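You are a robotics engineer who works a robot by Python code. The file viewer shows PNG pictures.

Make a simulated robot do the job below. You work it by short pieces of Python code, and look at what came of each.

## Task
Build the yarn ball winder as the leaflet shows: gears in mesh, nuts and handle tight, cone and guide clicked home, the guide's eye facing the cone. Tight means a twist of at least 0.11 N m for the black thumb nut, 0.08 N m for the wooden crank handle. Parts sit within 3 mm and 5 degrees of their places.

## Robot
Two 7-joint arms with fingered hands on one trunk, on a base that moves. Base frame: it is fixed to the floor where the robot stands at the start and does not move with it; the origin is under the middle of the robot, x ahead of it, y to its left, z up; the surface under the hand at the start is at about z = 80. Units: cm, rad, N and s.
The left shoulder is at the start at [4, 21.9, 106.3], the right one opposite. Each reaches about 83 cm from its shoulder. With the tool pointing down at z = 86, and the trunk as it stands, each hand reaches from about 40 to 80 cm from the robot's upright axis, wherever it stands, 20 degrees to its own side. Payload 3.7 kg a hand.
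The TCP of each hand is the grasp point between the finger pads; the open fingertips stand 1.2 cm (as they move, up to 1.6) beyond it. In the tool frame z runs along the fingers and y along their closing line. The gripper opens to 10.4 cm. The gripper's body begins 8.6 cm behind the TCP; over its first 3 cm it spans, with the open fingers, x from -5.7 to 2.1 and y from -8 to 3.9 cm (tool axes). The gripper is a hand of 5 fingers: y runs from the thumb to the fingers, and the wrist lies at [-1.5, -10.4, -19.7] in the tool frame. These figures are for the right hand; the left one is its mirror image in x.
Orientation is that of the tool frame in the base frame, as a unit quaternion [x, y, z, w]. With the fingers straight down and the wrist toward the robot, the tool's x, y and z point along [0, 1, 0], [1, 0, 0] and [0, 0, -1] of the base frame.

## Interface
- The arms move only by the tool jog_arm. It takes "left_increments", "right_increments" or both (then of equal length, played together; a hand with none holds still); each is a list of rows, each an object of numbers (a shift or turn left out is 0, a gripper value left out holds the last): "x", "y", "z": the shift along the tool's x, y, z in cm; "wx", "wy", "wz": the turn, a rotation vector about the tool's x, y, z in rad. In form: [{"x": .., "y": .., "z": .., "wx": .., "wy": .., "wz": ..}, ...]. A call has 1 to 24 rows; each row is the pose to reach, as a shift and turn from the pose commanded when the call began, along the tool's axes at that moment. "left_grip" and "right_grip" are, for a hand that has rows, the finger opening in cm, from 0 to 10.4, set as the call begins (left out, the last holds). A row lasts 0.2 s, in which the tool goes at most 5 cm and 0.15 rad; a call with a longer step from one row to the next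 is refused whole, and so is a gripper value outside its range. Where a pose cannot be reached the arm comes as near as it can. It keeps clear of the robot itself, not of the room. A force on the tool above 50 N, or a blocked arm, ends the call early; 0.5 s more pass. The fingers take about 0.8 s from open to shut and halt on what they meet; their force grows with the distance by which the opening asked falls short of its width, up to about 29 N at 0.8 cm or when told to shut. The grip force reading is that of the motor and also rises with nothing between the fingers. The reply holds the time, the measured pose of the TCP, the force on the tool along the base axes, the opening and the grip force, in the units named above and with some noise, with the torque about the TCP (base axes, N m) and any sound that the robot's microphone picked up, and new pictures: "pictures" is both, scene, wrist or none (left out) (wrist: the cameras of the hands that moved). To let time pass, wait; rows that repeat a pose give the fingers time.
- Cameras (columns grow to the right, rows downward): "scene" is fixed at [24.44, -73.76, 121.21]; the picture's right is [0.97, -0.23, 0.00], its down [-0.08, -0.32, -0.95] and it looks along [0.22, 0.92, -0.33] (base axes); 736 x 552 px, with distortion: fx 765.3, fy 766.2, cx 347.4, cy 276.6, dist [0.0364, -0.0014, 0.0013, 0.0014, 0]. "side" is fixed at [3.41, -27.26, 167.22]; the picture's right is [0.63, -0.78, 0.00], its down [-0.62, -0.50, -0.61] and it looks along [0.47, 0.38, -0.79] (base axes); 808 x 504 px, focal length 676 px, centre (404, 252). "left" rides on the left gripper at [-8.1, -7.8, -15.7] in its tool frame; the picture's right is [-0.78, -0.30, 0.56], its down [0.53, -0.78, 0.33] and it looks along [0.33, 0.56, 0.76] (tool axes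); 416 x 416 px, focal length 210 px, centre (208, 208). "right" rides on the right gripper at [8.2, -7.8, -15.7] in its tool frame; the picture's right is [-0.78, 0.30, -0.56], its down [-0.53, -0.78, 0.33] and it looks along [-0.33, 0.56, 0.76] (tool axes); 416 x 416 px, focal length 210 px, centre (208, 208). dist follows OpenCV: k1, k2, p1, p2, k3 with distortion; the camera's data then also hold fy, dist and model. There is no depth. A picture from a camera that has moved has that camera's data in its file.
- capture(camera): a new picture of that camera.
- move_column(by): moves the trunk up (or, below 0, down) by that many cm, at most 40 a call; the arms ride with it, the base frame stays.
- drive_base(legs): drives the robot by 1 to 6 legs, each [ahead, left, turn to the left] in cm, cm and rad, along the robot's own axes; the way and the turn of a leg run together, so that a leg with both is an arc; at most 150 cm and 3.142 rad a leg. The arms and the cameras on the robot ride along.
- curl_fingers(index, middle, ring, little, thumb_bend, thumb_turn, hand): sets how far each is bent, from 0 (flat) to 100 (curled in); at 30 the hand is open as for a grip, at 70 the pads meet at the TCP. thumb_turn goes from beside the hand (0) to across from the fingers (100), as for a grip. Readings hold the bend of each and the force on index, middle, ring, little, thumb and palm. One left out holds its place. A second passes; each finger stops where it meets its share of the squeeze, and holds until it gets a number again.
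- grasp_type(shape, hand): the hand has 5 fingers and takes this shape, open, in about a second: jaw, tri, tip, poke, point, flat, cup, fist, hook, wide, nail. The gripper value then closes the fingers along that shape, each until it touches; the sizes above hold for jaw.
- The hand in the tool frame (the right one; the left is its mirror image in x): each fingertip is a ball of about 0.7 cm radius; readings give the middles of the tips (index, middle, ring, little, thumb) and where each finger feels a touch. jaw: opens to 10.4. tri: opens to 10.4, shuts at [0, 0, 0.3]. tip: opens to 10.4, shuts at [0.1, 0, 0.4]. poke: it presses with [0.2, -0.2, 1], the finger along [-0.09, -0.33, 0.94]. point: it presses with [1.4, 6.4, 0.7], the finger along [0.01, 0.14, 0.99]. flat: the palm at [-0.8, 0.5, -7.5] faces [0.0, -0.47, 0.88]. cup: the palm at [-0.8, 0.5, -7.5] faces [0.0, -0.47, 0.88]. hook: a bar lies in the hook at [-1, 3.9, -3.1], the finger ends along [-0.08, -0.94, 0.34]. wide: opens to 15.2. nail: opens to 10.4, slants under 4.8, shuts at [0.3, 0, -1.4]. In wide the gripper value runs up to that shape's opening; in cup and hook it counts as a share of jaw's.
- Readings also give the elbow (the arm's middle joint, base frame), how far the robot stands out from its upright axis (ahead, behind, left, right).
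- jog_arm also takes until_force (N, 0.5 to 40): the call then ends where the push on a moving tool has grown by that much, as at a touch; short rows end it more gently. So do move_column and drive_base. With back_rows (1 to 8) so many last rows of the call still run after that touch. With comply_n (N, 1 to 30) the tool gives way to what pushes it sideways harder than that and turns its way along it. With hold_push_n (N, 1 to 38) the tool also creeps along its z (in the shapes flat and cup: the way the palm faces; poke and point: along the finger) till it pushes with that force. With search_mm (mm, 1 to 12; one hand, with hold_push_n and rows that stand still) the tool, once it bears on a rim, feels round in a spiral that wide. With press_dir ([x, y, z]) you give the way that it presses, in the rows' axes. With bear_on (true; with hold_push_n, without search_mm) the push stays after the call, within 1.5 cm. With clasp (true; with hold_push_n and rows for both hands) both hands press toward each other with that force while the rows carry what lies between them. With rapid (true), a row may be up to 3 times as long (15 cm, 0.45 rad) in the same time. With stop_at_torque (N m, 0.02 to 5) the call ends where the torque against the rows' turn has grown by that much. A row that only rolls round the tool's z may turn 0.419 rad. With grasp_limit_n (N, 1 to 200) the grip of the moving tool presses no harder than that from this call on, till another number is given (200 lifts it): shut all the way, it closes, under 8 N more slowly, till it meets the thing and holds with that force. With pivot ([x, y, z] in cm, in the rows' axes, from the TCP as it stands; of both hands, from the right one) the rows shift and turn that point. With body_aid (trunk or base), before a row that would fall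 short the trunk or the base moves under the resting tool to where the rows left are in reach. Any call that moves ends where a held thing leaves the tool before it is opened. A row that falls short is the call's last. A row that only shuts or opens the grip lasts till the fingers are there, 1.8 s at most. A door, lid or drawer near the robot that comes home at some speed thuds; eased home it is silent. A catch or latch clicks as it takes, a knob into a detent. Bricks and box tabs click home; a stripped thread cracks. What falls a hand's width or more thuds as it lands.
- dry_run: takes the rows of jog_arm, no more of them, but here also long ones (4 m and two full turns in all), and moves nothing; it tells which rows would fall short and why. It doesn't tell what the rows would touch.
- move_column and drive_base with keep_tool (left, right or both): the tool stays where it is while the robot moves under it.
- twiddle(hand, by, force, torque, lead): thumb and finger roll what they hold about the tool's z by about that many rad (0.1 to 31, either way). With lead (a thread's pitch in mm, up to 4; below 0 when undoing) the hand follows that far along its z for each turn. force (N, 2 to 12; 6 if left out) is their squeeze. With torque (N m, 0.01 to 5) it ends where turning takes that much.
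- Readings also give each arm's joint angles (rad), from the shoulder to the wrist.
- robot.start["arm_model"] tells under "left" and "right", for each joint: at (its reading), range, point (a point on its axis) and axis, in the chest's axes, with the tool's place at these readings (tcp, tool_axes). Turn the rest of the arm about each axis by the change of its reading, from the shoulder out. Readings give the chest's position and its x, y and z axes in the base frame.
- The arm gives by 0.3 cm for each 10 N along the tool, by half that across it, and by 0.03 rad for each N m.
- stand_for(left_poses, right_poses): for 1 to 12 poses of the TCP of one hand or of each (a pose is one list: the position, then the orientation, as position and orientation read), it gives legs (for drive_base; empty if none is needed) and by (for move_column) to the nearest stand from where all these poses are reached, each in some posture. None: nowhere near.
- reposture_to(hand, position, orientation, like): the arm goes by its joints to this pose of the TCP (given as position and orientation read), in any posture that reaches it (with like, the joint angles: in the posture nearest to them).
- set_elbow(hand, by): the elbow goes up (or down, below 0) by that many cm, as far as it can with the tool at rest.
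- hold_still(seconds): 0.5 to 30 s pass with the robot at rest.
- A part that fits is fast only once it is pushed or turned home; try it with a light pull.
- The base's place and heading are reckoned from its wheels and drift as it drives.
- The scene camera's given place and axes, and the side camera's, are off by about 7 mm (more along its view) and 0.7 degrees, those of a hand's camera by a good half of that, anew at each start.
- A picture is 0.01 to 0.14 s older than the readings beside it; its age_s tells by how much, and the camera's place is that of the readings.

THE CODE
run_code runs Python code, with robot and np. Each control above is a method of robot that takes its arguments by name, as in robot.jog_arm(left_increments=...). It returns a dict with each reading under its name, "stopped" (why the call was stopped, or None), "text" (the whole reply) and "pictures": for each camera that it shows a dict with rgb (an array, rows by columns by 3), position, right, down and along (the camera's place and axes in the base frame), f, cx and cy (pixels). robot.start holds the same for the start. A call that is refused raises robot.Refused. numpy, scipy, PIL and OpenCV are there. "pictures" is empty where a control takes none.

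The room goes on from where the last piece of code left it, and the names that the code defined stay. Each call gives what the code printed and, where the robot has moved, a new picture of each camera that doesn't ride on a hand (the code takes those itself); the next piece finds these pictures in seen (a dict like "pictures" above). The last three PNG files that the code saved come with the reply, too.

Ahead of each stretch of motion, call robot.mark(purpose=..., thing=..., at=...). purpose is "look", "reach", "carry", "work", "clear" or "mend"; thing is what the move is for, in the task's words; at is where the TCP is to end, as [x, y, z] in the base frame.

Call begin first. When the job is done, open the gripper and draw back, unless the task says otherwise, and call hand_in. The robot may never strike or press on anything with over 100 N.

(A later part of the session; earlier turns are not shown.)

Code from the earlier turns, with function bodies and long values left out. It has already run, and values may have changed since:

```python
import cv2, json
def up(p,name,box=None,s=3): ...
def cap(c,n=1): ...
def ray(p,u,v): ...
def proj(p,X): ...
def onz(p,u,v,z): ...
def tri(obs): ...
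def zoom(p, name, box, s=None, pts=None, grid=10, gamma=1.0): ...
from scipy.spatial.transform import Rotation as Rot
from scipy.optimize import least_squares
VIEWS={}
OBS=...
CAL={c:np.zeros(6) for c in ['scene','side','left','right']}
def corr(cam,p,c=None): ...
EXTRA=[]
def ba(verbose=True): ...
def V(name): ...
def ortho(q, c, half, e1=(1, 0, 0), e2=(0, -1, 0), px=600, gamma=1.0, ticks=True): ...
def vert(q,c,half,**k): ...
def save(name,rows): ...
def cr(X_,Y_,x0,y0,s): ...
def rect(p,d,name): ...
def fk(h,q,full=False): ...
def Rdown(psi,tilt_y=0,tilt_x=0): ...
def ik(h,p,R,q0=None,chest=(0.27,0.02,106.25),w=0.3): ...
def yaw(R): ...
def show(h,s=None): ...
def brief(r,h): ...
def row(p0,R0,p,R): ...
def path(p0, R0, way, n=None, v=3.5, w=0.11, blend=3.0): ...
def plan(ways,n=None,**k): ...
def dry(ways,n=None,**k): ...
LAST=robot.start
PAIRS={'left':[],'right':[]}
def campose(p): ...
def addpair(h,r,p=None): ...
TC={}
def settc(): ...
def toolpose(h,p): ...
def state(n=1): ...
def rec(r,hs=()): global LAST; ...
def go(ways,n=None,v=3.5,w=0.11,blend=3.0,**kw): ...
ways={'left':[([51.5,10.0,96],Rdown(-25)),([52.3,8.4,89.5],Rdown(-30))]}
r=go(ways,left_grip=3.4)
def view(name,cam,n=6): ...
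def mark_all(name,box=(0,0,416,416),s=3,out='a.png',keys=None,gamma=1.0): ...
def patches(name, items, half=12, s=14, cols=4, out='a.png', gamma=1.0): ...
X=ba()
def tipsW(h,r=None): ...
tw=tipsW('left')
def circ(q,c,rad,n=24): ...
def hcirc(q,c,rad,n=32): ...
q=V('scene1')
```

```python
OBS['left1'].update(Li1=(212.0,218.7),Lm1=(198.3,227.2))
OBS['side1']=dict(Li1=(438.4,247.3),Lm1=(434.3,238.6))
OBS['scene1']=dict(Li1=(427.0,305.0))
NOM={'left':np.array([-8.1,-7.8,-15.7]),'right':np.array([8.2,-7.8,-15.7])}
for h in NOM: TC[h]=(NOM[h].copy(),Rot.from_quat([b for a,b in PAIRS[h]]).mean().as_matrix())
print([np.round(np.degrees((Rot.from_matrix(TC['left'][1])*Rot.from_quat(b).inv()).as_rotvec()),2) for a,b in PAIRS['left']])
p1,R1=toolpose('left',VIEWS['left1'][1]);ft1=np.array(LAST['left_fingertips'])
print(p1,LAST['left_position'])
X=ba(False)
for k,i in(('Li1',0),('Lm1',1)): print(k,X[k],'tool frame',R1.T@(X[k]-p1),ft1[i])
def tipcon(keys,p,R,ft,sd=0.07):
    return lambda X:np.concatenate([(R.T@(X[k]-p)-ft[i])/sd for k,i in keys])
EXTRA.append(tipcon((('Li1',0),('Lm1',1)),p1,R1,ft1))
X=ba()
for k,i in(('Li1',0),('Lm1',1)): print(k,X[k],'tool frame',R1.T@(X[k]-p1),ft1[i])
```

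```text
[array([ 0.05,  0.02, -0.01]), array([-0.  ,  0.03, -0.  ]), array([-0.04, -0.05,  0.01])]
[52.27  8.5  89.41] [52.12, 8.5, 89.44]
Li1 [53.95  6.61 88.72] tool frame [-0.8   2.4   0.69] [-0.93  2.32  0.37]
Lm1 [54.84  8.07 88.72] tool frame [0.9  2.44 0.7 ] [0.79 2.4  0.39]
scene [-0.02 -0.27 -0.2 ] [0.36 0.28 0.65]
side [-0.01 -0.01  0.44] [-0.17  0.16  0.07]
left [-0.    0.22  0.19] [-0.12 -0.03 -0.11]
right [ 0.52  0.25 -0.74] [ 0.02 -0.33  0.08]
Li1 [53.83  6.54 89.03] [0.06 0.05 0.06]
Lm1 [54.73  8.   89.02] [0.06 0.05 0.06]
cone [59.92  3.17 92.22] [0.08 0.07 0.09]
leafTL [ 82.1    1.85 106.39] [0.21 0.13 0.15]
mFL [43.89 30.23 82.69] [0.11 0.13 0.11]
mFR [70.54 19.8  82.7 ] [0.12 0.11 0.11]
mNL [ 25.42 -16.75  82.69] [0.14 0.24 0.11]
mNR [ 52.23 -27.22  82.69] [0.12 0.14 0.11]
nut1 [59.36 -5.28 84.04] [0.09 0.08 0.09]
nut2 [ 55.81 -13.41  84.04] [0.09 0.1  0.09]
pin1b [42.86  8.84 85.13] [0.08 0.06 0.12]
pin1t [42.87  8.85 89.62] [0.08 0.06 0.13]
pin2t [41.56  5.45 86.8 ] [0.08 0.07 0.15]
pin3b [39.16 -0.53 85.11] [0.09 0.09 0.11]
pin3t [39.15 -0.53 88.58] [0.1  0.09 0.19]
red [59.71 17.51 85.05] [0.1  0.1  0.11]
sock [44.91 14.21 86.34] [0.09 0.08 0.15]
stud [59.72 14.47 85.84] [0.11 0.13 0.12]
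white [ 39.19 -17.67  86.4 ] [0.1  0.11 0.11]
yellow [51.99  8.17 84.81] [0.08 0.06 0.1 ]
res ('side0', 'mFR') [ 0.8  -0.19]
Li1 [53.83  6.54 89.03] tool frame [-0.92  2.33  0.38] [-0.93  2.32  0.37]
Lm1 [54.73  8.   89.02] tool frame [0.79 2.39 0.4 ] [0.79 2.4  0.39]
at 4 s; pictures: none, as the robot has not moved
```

```python
from scipy.ndimage import map_coordinates
def ring(q,c,rad,n=720):
    t=np.linspace(0,2*np.pi,n,endpoint=False);uv=proj(q,np.array(c)+rad*np.stack([np.cos(t),np.sin(t),0*t],1))
    return t,np.stack([map_coordinates(q['rgb'][...,k].astype(float),[uv[:,1],uv[:,0]],order=1) for k in range(3)],1)
def phase(q,c,rads,N,sector=None,ch=(1,0,0)):
    A=0
    for rad in rads:
        t,col=ring(q,c,rad);f=col@np.array(ch,float);w=np.ones_like(t)
        if sector: 
            d=(np.degrees(t)-sector[0]+180)%360-180;w=np.clip(np.cos(np.clip(d/sector[1],-1,1)*np.pi/2),0,1)
        f=f-(f*w).sum()/w.sum();A=A+(f*w*np.exp(1j*N*t)).sum()/w.sum()
    return np.degrees(np.angle(A))/N,abs(A)/len(rads)
def gearpts(c,N,ph,rt,rr=None):
    t=np.radians(ph+np.arange(N)*360/N);return np.array(c)+rt*np.stack([np.cos(t),np.sin(t),0*t],1)
for v in('left1','left0','side0','scene0'):
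    for z in(83.6,83.7,83.8,83.9): print(v,z,np.round(phase(V(v),[*X['yellow'][:2],z],(2.05,2.15,2.25),14),2),end=' | ')
    print()
for v in('left0','side0','scene0'):
    for z in(83.6,83.7,83.8,83.9):
        print(v,z,[np.round(phase(V(v),[*X['red'][:2],z],(4.15,4.25,4.35),N),2) for N in (28,30,32)],end=' | ')
    print()
zm=82.69
S=V('scene0')
save('a.png',[[ortho(S,[*X['white'][:2],zm],2.5,px=700,gamma=.7),ortho(V('left1'),[*X['yellow'][:2],83.75],3,px=700)]])
```

```text
left1 83.6 [ 1.67 19.34] | left1 83.7 [ 1.62 20.59] | left1 83.8 [ 1.56 20.46] | left1 83.9 [ 1.5  18.95] | 
left0 83.6 [ 1.3  29.48] | left0 83.7 [ 1.32 30.11] | left0 83.8 [ 1.34 29.62] | left0 83.9 [ 1.37 28.09] | 
side0 83.6 [ 1.26 14.72] | side0 83.7 [ 1.33 19.48] | side0 83.8 [ 1.38 21.92] | side0 83.9 [ 1.43 21.34] | 
scene0 83.6 [-10.12   2.74] | scene0 83.7 [0.93 4.48] | scene0 83.8 [ 1.41 11.01] | scene0 83.9 [1.72 6.48] | 
left0 83.6 [array([-0.19,  7.77]), array([2.32, 1.1 ]), array([-3.83,  0.14])] | left0 83.7 [array([-0.12,  9.81]), array([3.2 , 0.62]), array([5.46, 0.11])] | left0 83.8 [array([-0.07, 11.31]), array([4.41, 0.26]), array([4.55, 0.2 ])] | left0 83.9 [array([-0.04, 12.11]), array([-2.18,  0.23]), array([4.4, 0.3])] | 
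side0 83.6 [array([0.21, 4.21]), array([2.37, 2.42]), array([-4.02,  0.24])] | side0 83.7 [array([0.13, 7.81]), array([2.67, 1.48]), array([-4.38,  0.25])] | side0 83.8 [array([ 0.11, 10.21]), array([3.28, 1.2 ]), array([-4.49,  0.22])] | side0 83.9 [array([ 0.1 , 10.76]), array([3.42, 1.69]), array([-3.54,  0.16])] | 
scene0 83.6 [array([-2.76,  1.43]), array([3.37, 1.03]), array([-3.61,  0.39])] | scene0 83.7 [array([-1.51,  2.9 ]), array([3.68, 1.27]), array([3.74, 0.82])] | scene0 83.8 [array([-0.73,  4.14]), array([3.79, 2.28]), array([4.33, 0.62])] | scene0 83.9 [array([-0.43,  2.12]), array([3.79, 3.14]), array([-3.33,  0.7 ])] |
at 4 s; pictures: a.png
```

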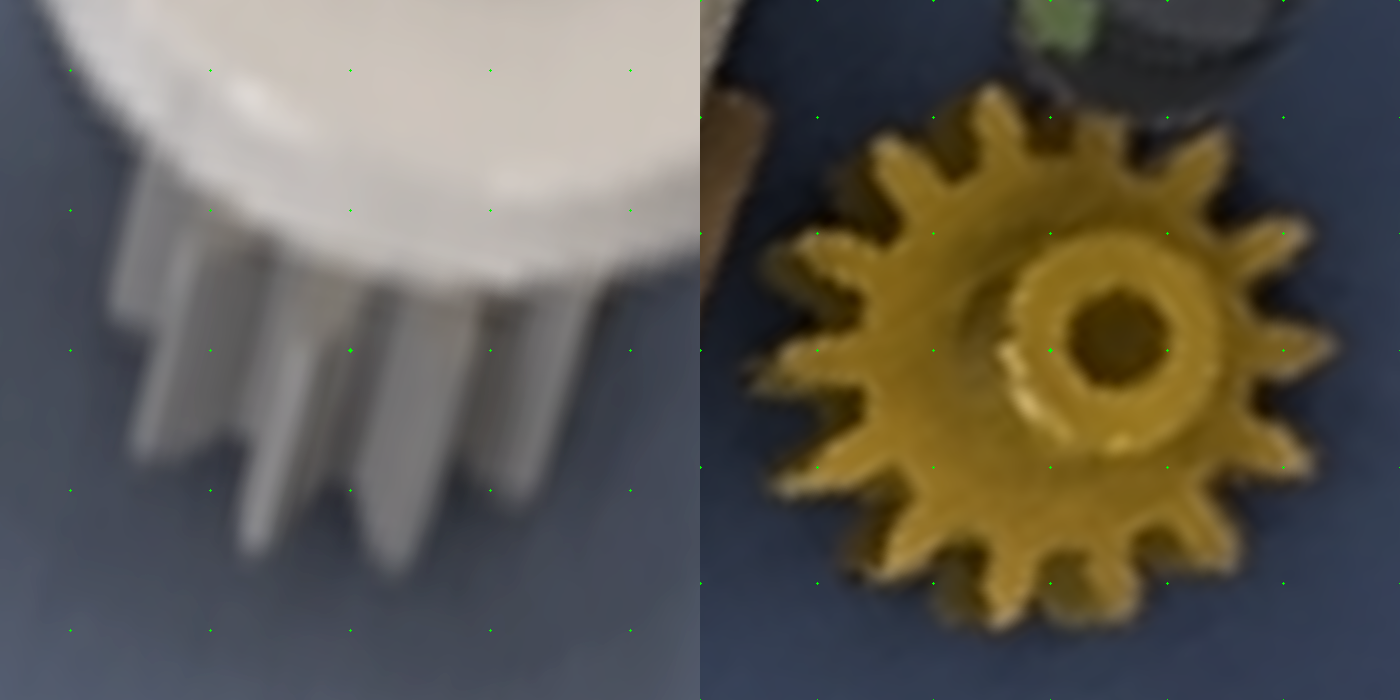

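```python
R=Rdown(-30);p=np.array([*X['yellow'][:2],84.92])-R@np.array([-0.03,0.15,0])
robot.mark(purpose='reach',thing='yellow gear',at=p.round(1).tolist())
r=go({'left':[(p+[0,0,2],R),(p,R)]},n=6,blend=1.0)
print(p);show('left');print(r['left_fingertips'])
view('left2','left');view('side2','side')
p2,R2=toolpose('left',VIEWS['left2'][1]);tw=p2+np.array(r['left_fingertips'])@R2.T
q=V('left2');zoom(q,'a.png',(170,190,280,300),10,pts=np.vstack([circ(q,tw[i],.7) for i in(0,1,4)]+[hcirc(q,X['yellow'],.43),hcirc(q,X['yellow'],.9)]),gamma=.7)
q=V('side2');zoom(q,'b.png',(380,220,470,310),10,pts=np.vstack([circ(q,tw[i],.7) for i in(0,1,4)]),gamma=.7)
```

```text
t 5.7 stopped: None | p [51.88, 8.01, 85.14] F [0.1, 0.7, 0.3] M [0.01, -0.02, 0.04] w 3.42 gf 0.0 ff [0.1, 0.0, 0.0, 0.0, 0.0, 0.1]
  > left joints allow a turn about the tool's z of: [2.967, -2.793]
[51.88  8.27 84.92]
left p [51.89  8.05 85.11] yaw -29.9 z-axis [ 0. -0. -1.] F [0.1 0.7 0.3] M [ 0.01 -0.02  0.04] w 3.42 ff [0.1 0.  0.  0.  0.  0.1] q [ 1.22  0.64 -1.18  1.85  0.98 -1.27  0.61] chest [  0.21  -0.05 106.52]
[[-0.93, 2.32, 0.37], [0.79, 2.4, 0.39], [2.52, -0.7, -5.47], [3.7, -0.82, -6.18], [0.05, -2.46, 0.26]]
at 6 s; pictures: scene, side, a.png, b.png
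```

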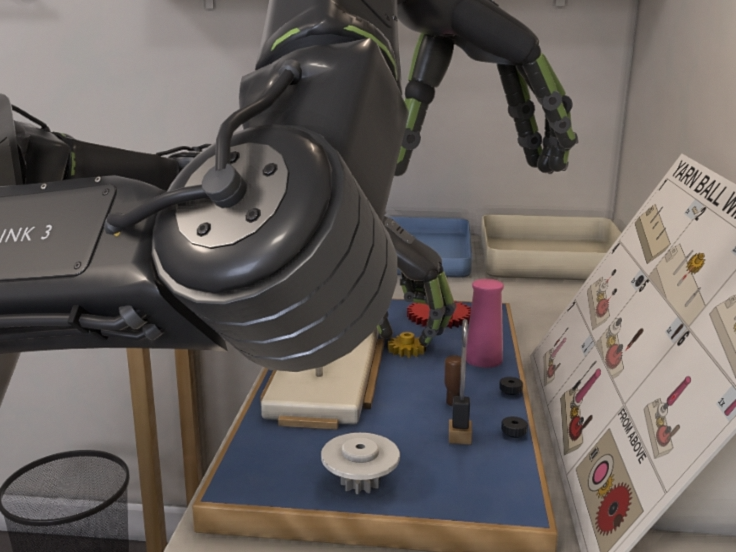

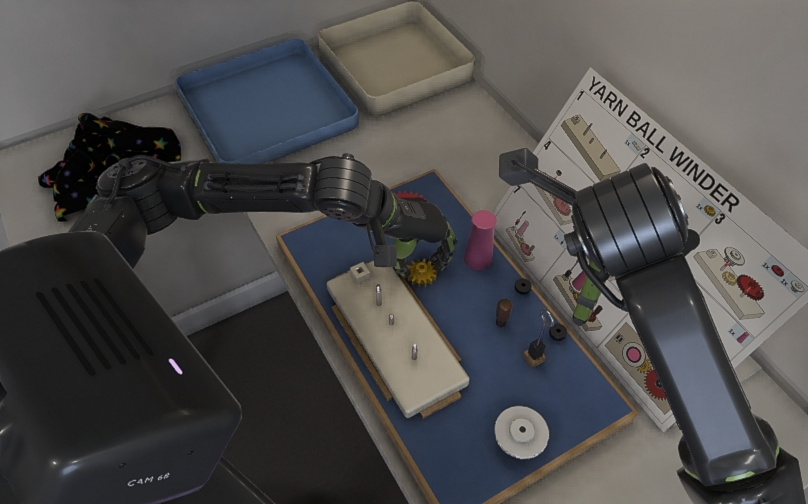

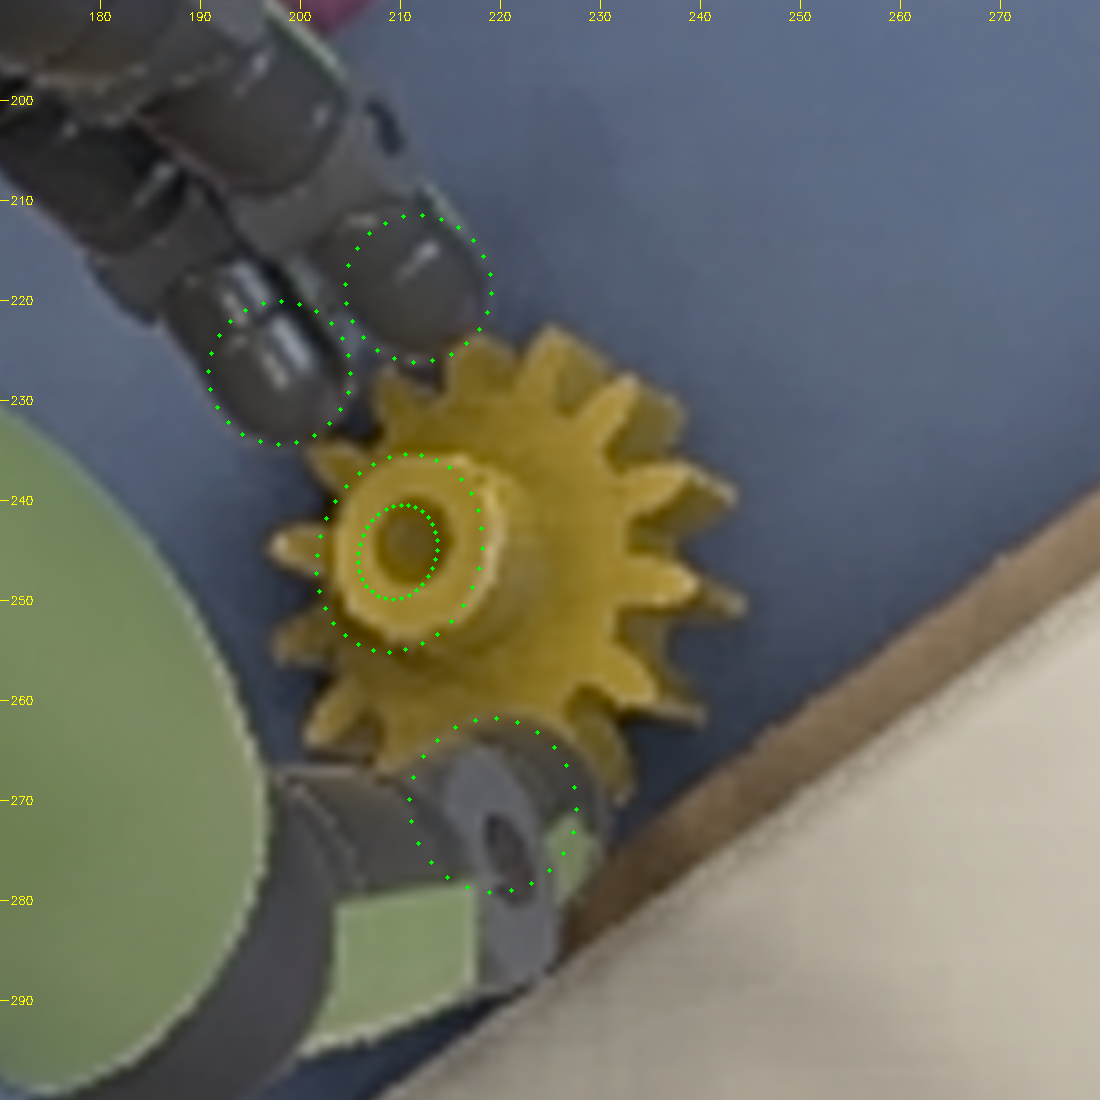

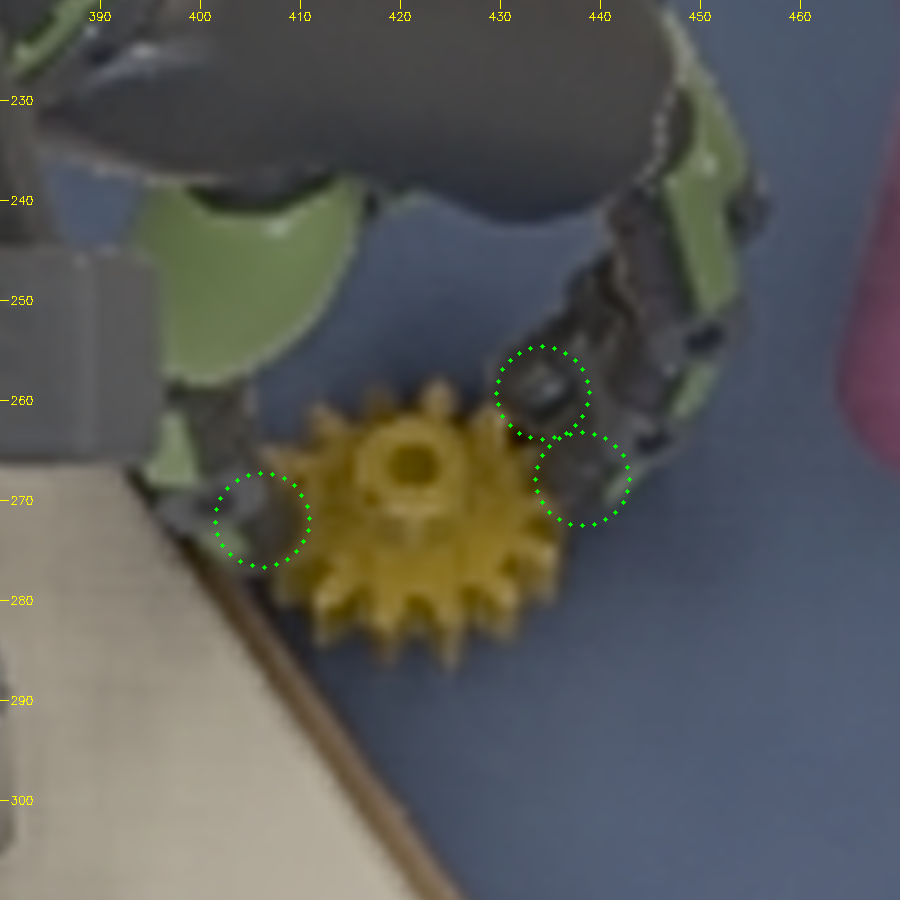

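```python
def auto_patches(v,keys,**k):
    q=V(v);it=[]
    for n in keys:
        u=proj(q,X[n])
        if -2<u[0]<q['rgb'].shape[1]+2 and -2<u[1]<q['rgb'].shape[0]+2: it.append((v,n,u))
    return it
def hole(v,c,rad=.43,search=.35,dark=True,outer=1.6):
    # centre of a round flat feature at height c[2]; returns pixel
    q=V(v);half=rad*outer+search+.1;px=160;s=px/2/half
    o=ortho(q,c,half,px=px,ticks=False).astype(np.float32).mean(2)
    k=int(rad*outer*s);yy,xx=np.mgrid[-k:k+1,-k:k+1];rr=np.hypot(xx,yy)/s
    a=(rr<rad).astype(np.float32);b=((rr>=rad)&(rr<rad*outer)).astype(np.float32);K=b/b.sum()-a/a.sum()
    f=cv2.filter2D(o,-1,K if dark else -K);m=int(search*s);c0=px//2
    sub=f[c0-m:c0+m+1,c0-m:c0+m+1];j,i=np.unravel_index(sub.argmax(),sub.shape)
    W=np.array(c,float)+np.array([(i-m)/s,-(j-m)/s,0]);return tuple(np.round(proj(q,W),2).tolist())
print({k:hole('left2',X[k],r_) for k,r_ in(('yellow',.43),('nut1',.3),('nut2',.3))})
print({k:hole('left1',X[k],r_) for k,r_ in(('yellow',.43),('nut1',.3),('nut2',.3))})
patches('a',auto_patches('left2',['yellow','pin1t','pin2t','sock','nut1','nut2','cone']),half=20,s=8,gamma=.8)
mark_all('left2',out='b.png')
```

```text
{'yellow': (211.3, 244.03), 'nut1': (234.83, 113.95), 'nut2': (300.99, 51.56)}
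{'yellow': (236.94, 250.88), 'nut1': (252.94, 133.42), 'nut2': (312.83, 79.81)}
{'Li1': (177.2, 205.8), 'Lm1': (162.3, 216.2), 'cone': (135.6, 133.2), 'mFR': (101.0, 248.6), 'nut1': (233.6, 114.9), 'nut2': (299.5, 52.6), 'pin1b': (297.2, 331.1), 'pin1t': (274.0, 342.1), 'pin2t': (348.2, 299.1), 'red': (121.6, 278.5), 'sock': (218.3, 378.7), 'stud': (129.7, 254.8), 'yellow': (209.7, 245.1)}
at 6 s; pictures: a.png, b.png
```

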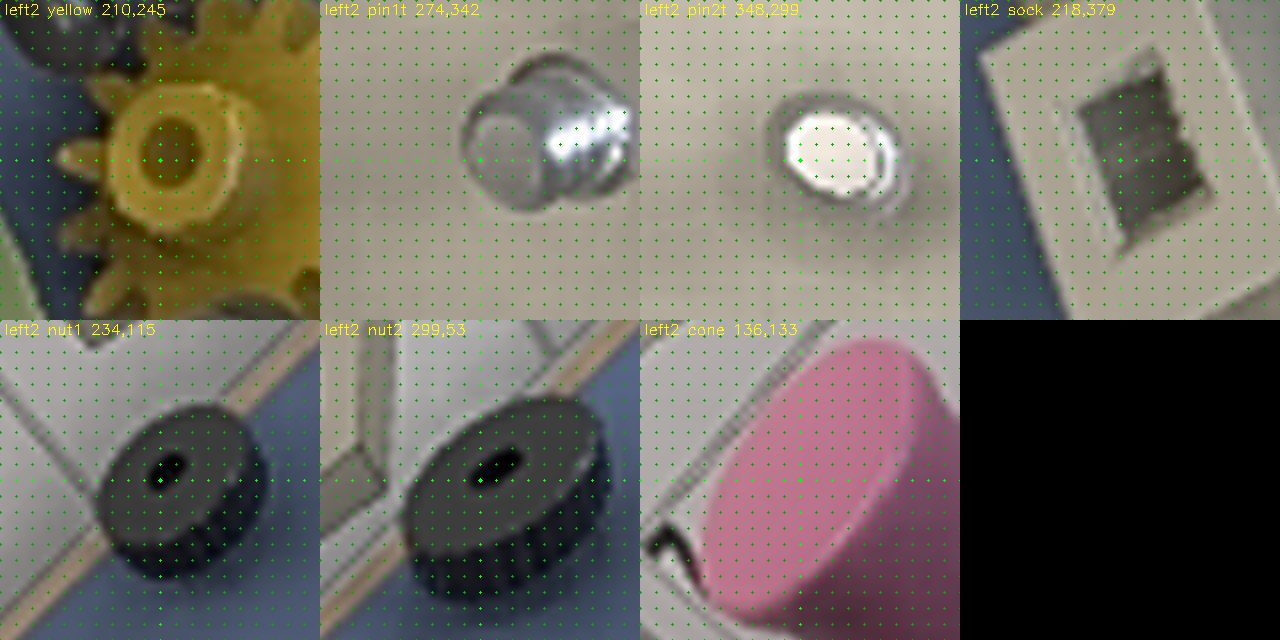

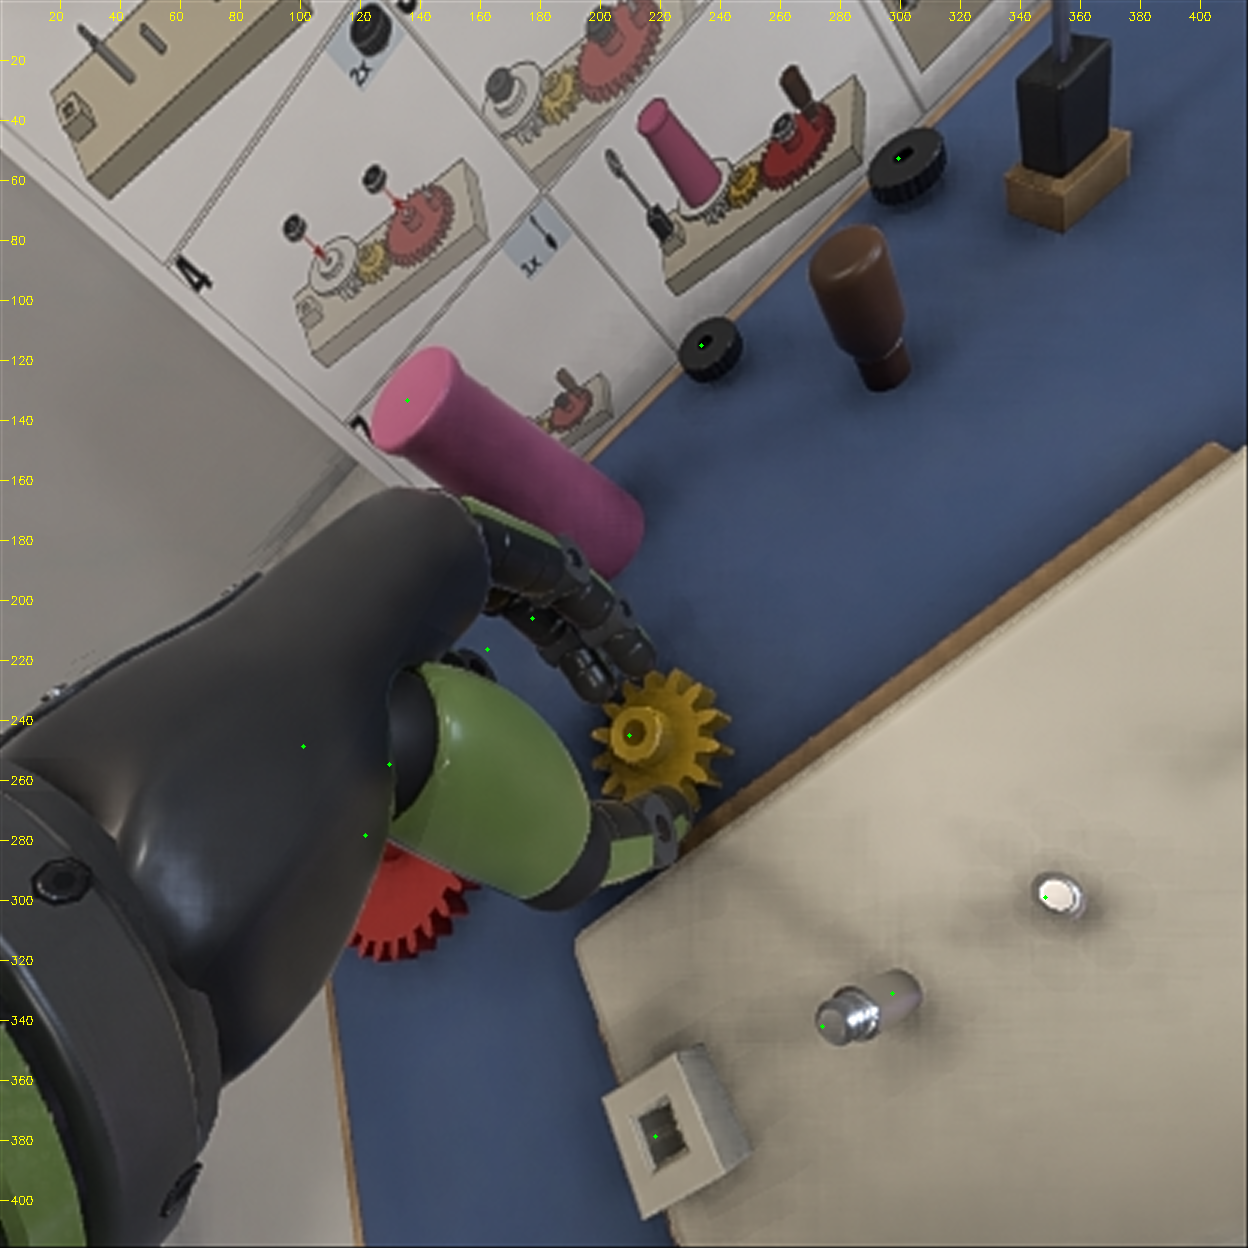

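```python
OBS['left2']=dict(yellow=(211.3,244.03),pin1t=(277.25,341.1),pin2t=(352,298.3),sock=(220.8,377.6),nut1=(234.83,113.95),nut2=(300.99,51.56),cone=(137.3,132.3))
OBS['left1'].update(yellow=(237.0,250.9))
EXTRA=EXTRA[:2]
TIPS=[('left1','Li1',ft1[0]),('left1','Lm1',ft1[1])]   # (view, landmark, place in tool frame)
DV={}
def V(name):
    cam,p=VIEWS[name];return corr(cam,p,CAL[cam]+DV.get(name,0))
def TP(name,d=None):
    cam,p=VIEWS[name];d=DV.get(name,np.zeros(6)) if d is None else d
    return toolpose(cam,corr(cam,p,d))
def ba(verbose=True,showk=None):
    cams=list(CAL); names=sorted({k for o in OBS.values() for k in o})
    X0={}
    for n in names:
        ob=[(V(v),*OBS[v][n]) for v in OBS if n in OBS[v]]
        X0[n]=X[n] if n in X else (tri(ob)[0] if len(ob)>1 else onz(*ob[0],86))
    hv=[v for v in OBS if VIEWS[v][0] in('left','right')]
    x0=np.concatenate([CAL[c] for c in cams]+[X0[n] for n in names]+[DV.get(v,np.zeros(6)) for v in hv])
    def unpack(x):
        C={c:x[6*i:6*i+6] for i,c in enumerate(cams)}
        X={n:x[24+3*i:27+3*i] for i,n in enumerate(names)}
        o=24+3*len(names)
        return C,X,{v:x[o+6*i:o+6*i+6] for i,v in enumerate(hv)}
    def res(x,detail=False):
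        C,X,D=unpack(x);r=[];dd={}
        for c in cams:
            s=np.array([.5,.5,.9,.008,.008,.008]) if c in('scene','side') else np.array([.28,.28,.45,.0045,.0045,.0045])
            r+=list(C[c]/s)
        for v in hv: r+=list(D[v]/np.array([.1,.1,.1,.003,.003,.003]))
        for v,o in OBS.items():
            cam,p=VIEWS[v];q=corr(cam,p,C[cam]+D.get(v,0))
            ns=list(o);e=np.atleast_2d(proj(q,[X[n] for n in ns]))-np.array([o[n] for n in ns])
            r+=list(e.ravel()/(0.3 if cam in('scene','side') else 0.4))
            for n,ee in zip(ns,e): dd[v,n]=ee
        for f in EXTRA: r+=list(np.atleast_1d(f(X)))
        for v,k,t in TIPS:
            p,R=TP(v,D[v]);r+=list((R.T@(X[k]-p)-t)/.06)
        return dd if detail else np.array(r)
    s=least_squares(res,x0,loss='soft_l1',f_scale=2,max_nfev=25)
    C,Xn,D=unpack(s.x)
    for c in cams: CAL[c]=C[c].copy()
    for v in hv: DV[v]=D[v].copy()
    sd=np.sqrt(np.diag(np.linalg.pinv(s.jac.T@s.jac)))
    if verbose:
        for c in cams: print(c,C[c][:3],np.degrees(C[c][3:]))
        for v in hv[-4:]: print(v,'true-read',TP(v)[0]-toolpose(*VIEWS[v])[0],np.degrees(D[v][3:]))
        for i,n in enumerate(names):
            if showk is None or n in showk: print(n,Xn[n],sd[24+3*i:27+3*i])
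        for k,e in res(s.x,True).items():
            if np.linalg.norm(e)>0.8: print('res',k,e)
    X.update({k:v.copy() for k,v in Xn.items()});return X
X=ba()
p2,R2=TP('left2');print(p2,'hub top in tool',R2.T@(X['yellow']-p2))
```

```text
scene [-0.02 -0.27 -0.14] [0.36 0.27 0.71]
side [-0.05 -0.01  0.53] [-0.19  0.18  0.07]
left [-0.02  0.21  0.19] [-0.18 -0.02 -0.09]
right [ 0.49  0.24 -0.68] [ 0.   -0.29  0.07]
right0 true-read [-0.04 -0.01  0.02] [ 0.   -0.12  0.03]
left0 true-read [ 0.01 -0.05 -0.07] [ 0.04  0.05 -0.03]
left1 true-read [-0.03 -0.   -0.  ] [-0.07  0.   -0.03]
left2 true-read [0.05 0.12 0.03] [-0.07 -0.06  0.02]
Li1 [53.8   6.54 89.03] [0.09 0.09 0.09]
Lm1 [54.7   7.99 89.02] [0.09 0.09 0.09]
cone [59.9   3.16 92.21] [0.1  0.09 0.1 ]
leafTL [ 82.07   1.85 106.35] [0.2  0.14 0.15]
mFL [43.84 30.15 82.68] [0.12 0.16 0.13]
mFR [70.49 19.8  82.69] [0.14 0.14 0.12]
mNL [ 25.4  -16.68  82.69] [0.16 0.25 0.13]
mNR [ 52.19 -27.19  82.69] [0.14 0.18 0.12]
nut1 [59.32 -5.27 84.03] [0.11 0.11 0.11]
nut2 [ 55.78 -13.39  84.03] [0.11 0.13 0.12]
pin1b [42.83  8.83 85.13] [0.1  0.09 0.12]
pin1t [42.84  8.84 89.64] [0.1  0.09 0.13]
pin2t [41.52  5.44 86.84] [0.1  0.09 0.14]
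pin3b [39.13 -0.53 85.12] [0.11 0.11 0.12]
pin3t [39.13 -0.52 88.58] [0.11 0.11 0.17]
red [59.66 17.48 85.06] [0.11 0.12 0.12]
sock [44.88 14.18 86.37] [0.1  0.1  0.15]
stud [59.67 14.45 85.84] [0.12 0.13 0.12]
white [ 39.15 -17.65  86.41] [0.12 0.14 0.11]
yellow [51.96  8.15 84.83] [0.1  0.09 0.11]
res ('left0', 'mFL') [ 0.8  -0.05]
[51.94  8.17 85.14] hub top in tool [-0.01  0.02  0.31]
at 6 s; pictures: none, as the robot has not moved
```

```python
def jog(h,rows,**kw):
    return rec(robot.jog_arm(**{h+'_increments':rows},**kw),[h])
r=jog('left',[dict(z=0.27,y=-0.08)])
print(state()['left'][0])
r=jog('left',[dict(z=0)],left_grip=0,grasp_limit_n=14)
print(r['left_fingertips'])
view('left3','left');view('side3','side');view('scene3','scene')
p3,R3=TP('left3');tw=p3+np.array(r['left_fingertips'])@R3.T;print(p3)
q=V('left3');zoom(q,'a.png',(170,190,280,300),10,pts=np.vstack([circ(q,tw[i],.7) for i in(0,1,4)]+[hcirc(q,X['yellow'],.43),hcirc(q,X['yellow'],.9)]),gamma=.7)
q=V('side3');zoom(q,'b.png',(380,220,470,310),10,pts=np.vstack([hcirc(q,X['yellow'],.43)]),gamma=.7)
q=V('scene3');zoom(q,'c.png',(370,290,460,380),10,pts=np.vstack([hcirc(q,X['yellow'],.43)]),gamma=.7)
```

```text
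t 6.6 stopped: None | p [51.86, 8.06, 84.98] F [0.3, 0.0, 2.0] M [-0.01, -0.05, -0.02] w 3.47 gf 0.0 ff [0.0, 2.0, 0.1, 0.0, 0.0, 0.1]
  > left_touch: [-, [1.25, 2.16, 1.21], -, -, -]
  > left joints allow a turn about the tool's z of: [2.967, -2.793]
[51.93  8.32 84.87]
t 7.7 stopped: None | p [51.84, 8.05, 84.97] F [0.3, -0.3, 2.9] M [0.03, -0.04, -0.03] w 2.39 gf 0.1 ff [0.0, 2.4, 0.1, 0.1, 0.4, 0.1]
  > left_touch: [-, [1.13, 0.92, 1.12], -, -, [-0.29, -2.54, 1.19]]
  > left joints allow a turn about the tool's z of: [2.967, -2.793]
[[-0.88, 2.07, 0.33], [0.77, 1.29, 0.33], [2.52, -0.7, -5.47], [3.7, -0.82, -6.18], [0.01, -2.2, 0.26]]
[51.93  8.06 84.98]
at 8 s; pictures: scene, side, a.png, b.png, c.png
```

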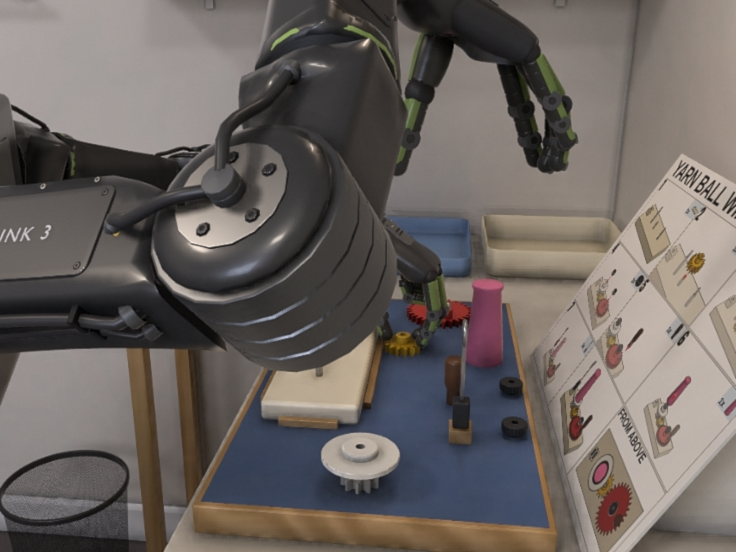

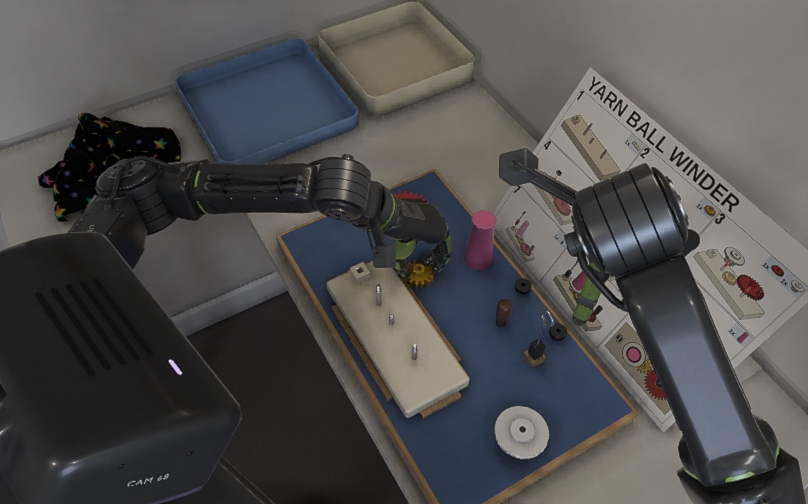

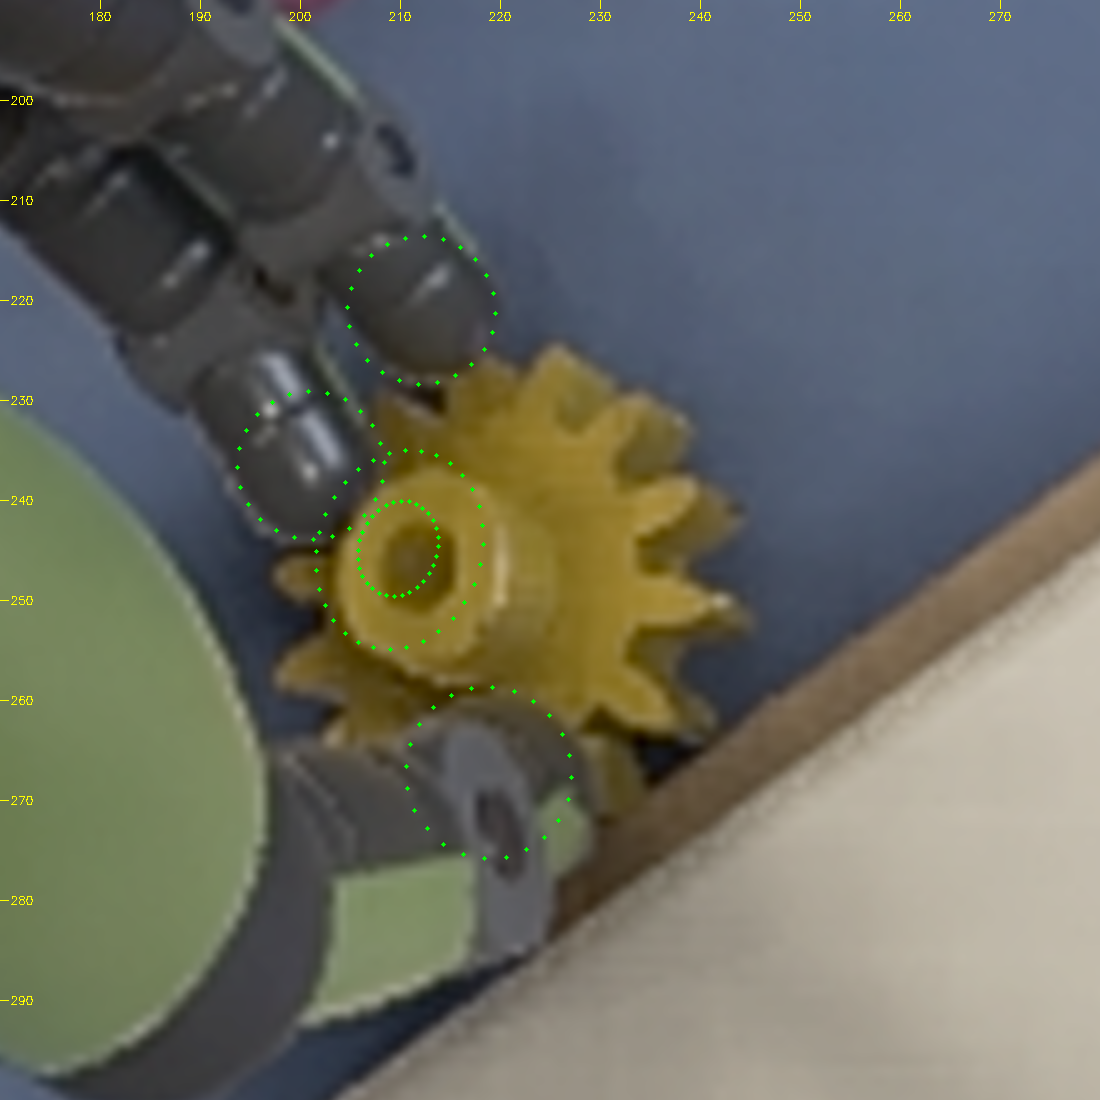

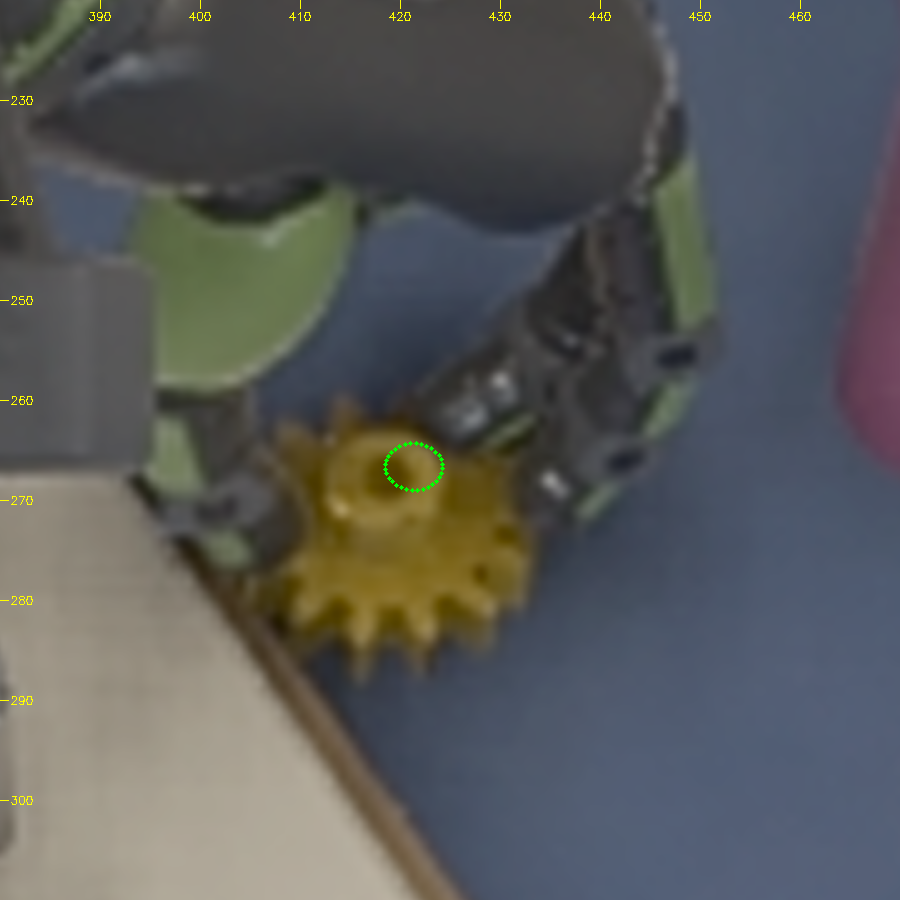

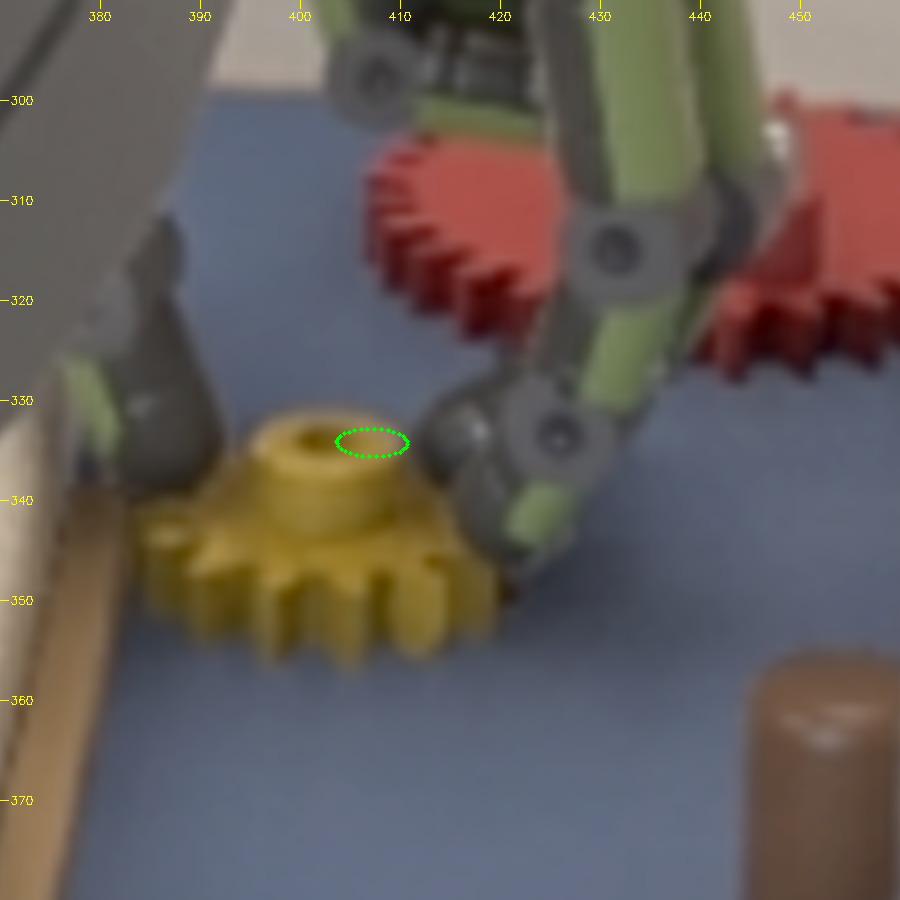

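```python
robot.mark(purpose='mend',thing='yellow gear',at=[51.7,8.2,85.1])
r=jog('left',[dict(z=-0.22,y=-0.25)]*3,left_grip=0,grasp_limit_n=14)
print(r['left_fingertips'])
view('left3','left');view('side3','side');view('scene3','scene')
p3,R3=TP('left3');tw=p3+np.array(r['left_fingertips'])@R3.T;print(p3)
def tri3(n,boxes,ptsf=None,gamma=.7,s=7):
    T=[]
    for c,b in boxes.items():
        q=V(c+str(n));T.append(zoom(q,None,b,s,pts=ptsf(q) if ptsf else None,gamma=gamma))
    save('a.png',[T])
def look(n,c,cams=('left','side','scene'),half=(45,30,35),px=540,ptsf=None,gamma=.7,out='a.png'):
    T=[]
    for cam,hf in zip(cams,half):
        q=V(cam+str(n));u=proj(q,c).round().astype(int);s=px//(2*hf)
        o=zoom(q,None,(u[0]-hf,u[1]-hf,u[0]+hf,u[1]+hf),s,pts=ptsf(q) if ptsf else None,gamma=gamma)
        t=np.zeros((px,px,3),np.uint8);t[:o.shape[0],:o.shape[1]]=o;T.append(t)
    save(out,[T])
look(3,X['yellow'],half=(45,30,30))
```

```text
t 8.8 stopped: None | p [51.49, 8.25, 85.08] F [0.7, -0.2, 0.2] M [0.01, 0.03, 0.01] w 1.34 gf 9.7 ff [4.6, 2.0, 0.0, 0.0, 3.7, 0.0]
  > left_touch: [[-0.73, 1.07, 0.26], [0.43, 0.31, 0.2], -, -, [-0.34, -0.6, 0.14]]
  > left joints allow a turn about the tool's z of: [2.967, -2.967]
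[[-0.9, 1.6, 0.32], [0.9, 0.32, 0.18], [2.55, -0.74, -6.09], [3.64, -0.72, -6.74], [-0.04, -1.26, 0.1]]
[51.62  8.37 85.15]
at 9 s; pictures: scene, side, a.png
```

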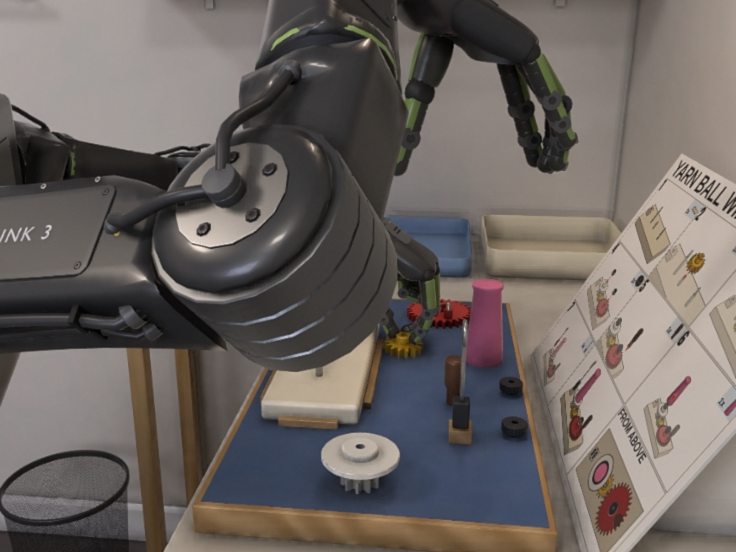

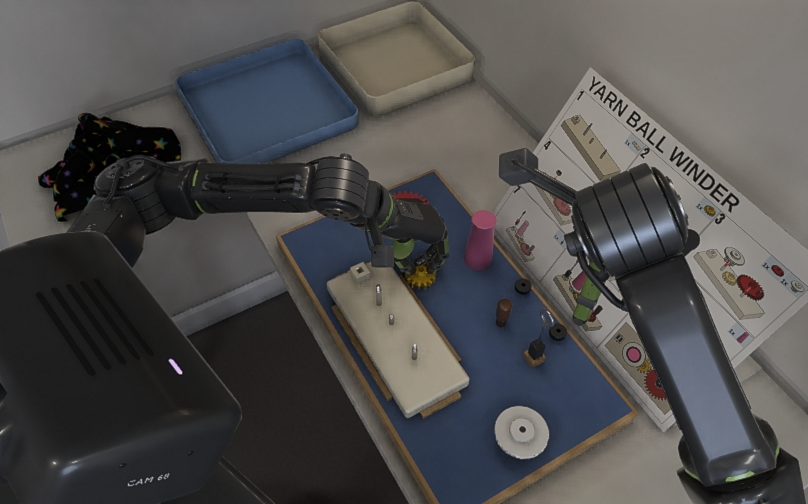

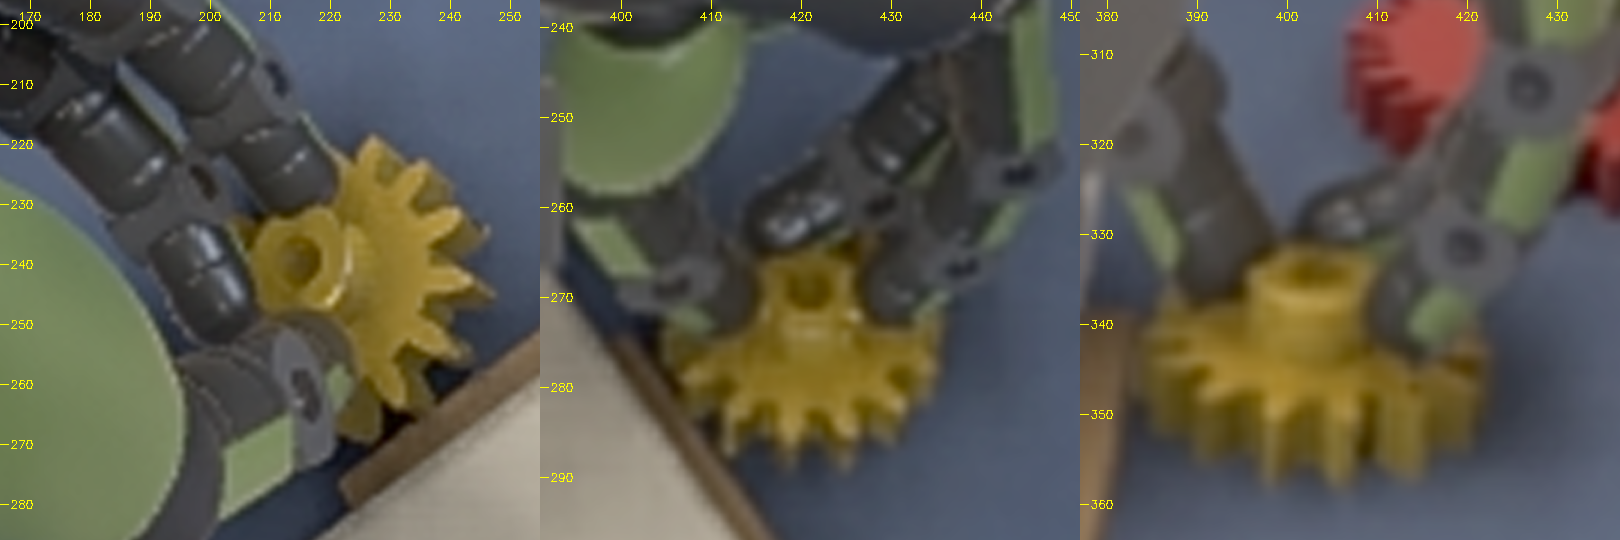

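```python
h3=hole('left3',p3+R3@np.array([-.5,.2,.3]),.43);print(h3)
W=onz(V('left3'),*h3,84.83);gY=R3.T@(W-p3);print(gY)
R=Rdown(-40);tgt=np.array([*X['pin2t'][:2],86.84+0.9+2.14])-R@gY
p0=state()['left'][0]
robot.mark(purpose='carry',thing='yellow gear',at=(tgt-[0,0,2.6]).round(1).tolist())
ways={'left':[(p0+[0.2,-0.1,5.2],Rdown(-31)),([47,5.6,91],Rdown(-35)),(tgt+[0,0,0.8],R),(tgt,R)]}
r=go(ways,v=2.6,blend=2.5)
print(tgt,state()['left'][0],r['left_fingertips'])
for c in('left','side','scene'):view(c+'4',c)
look(4,X['pin2t']+[0,0,1.5],half=(54,38,38))
mark_all('left4',out='b.png')
```

```text
(214.53, 239.54)
[-0.46  0.26  0.32]
t 11.3 stopped: None | p [41.64, 5.78, 90.28] F [-0.7, 0.1, -1.3] M [-0.03, -0.02, 0.01] w 0.45 gf 14.4 ff [12.6, 2.5, 0.0, 0.0, 12.4, 0.1]
  > left_touch: [[-0.82, 1.1, 0.41], [0.39, -0.13, 0.31], -, -, [-0.1, -0.5, 0.23]]
  > left joints allow a turn about the tool's z of: [3.491, -2.269]
[41.61  5.96 90.2 ] [41.52  5.92 90.18] [[-1.0, 1.44, 0.52], [0.92, -0.02, 0.19], [2.55, -0.37, -6.57], [3.68, -0.47, -7.0], [0.09, -1.02, 0.18]]
{'Li1': (143.5, 216.2), 'Lm1': (135.2, 224.3), 'cone': (112.8, 175.1), 'mFR': (94.7, 263.8), 'mNR': (267.4, 44.3), 'nut1': (179.2, 153.2), 'nut2': (213.6, 111.5), 'pin1b': (215.2, 273.2), 'pin1t': (189.9, 268.7), 'pin2t': (229.4, 246.1), 'pin3b': (278.0, 204.3), 'pin3t': (266.7, 191.3), 'red': (113.3, 277.0), 'sock': (175.7, 309.7), 'stud': (117.5, 258.2), 'white': (332.8, 55.8), 'yellow': (169.2, 239.4)}
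at 11 s; pictures: scene, side, a.png, b.png
```

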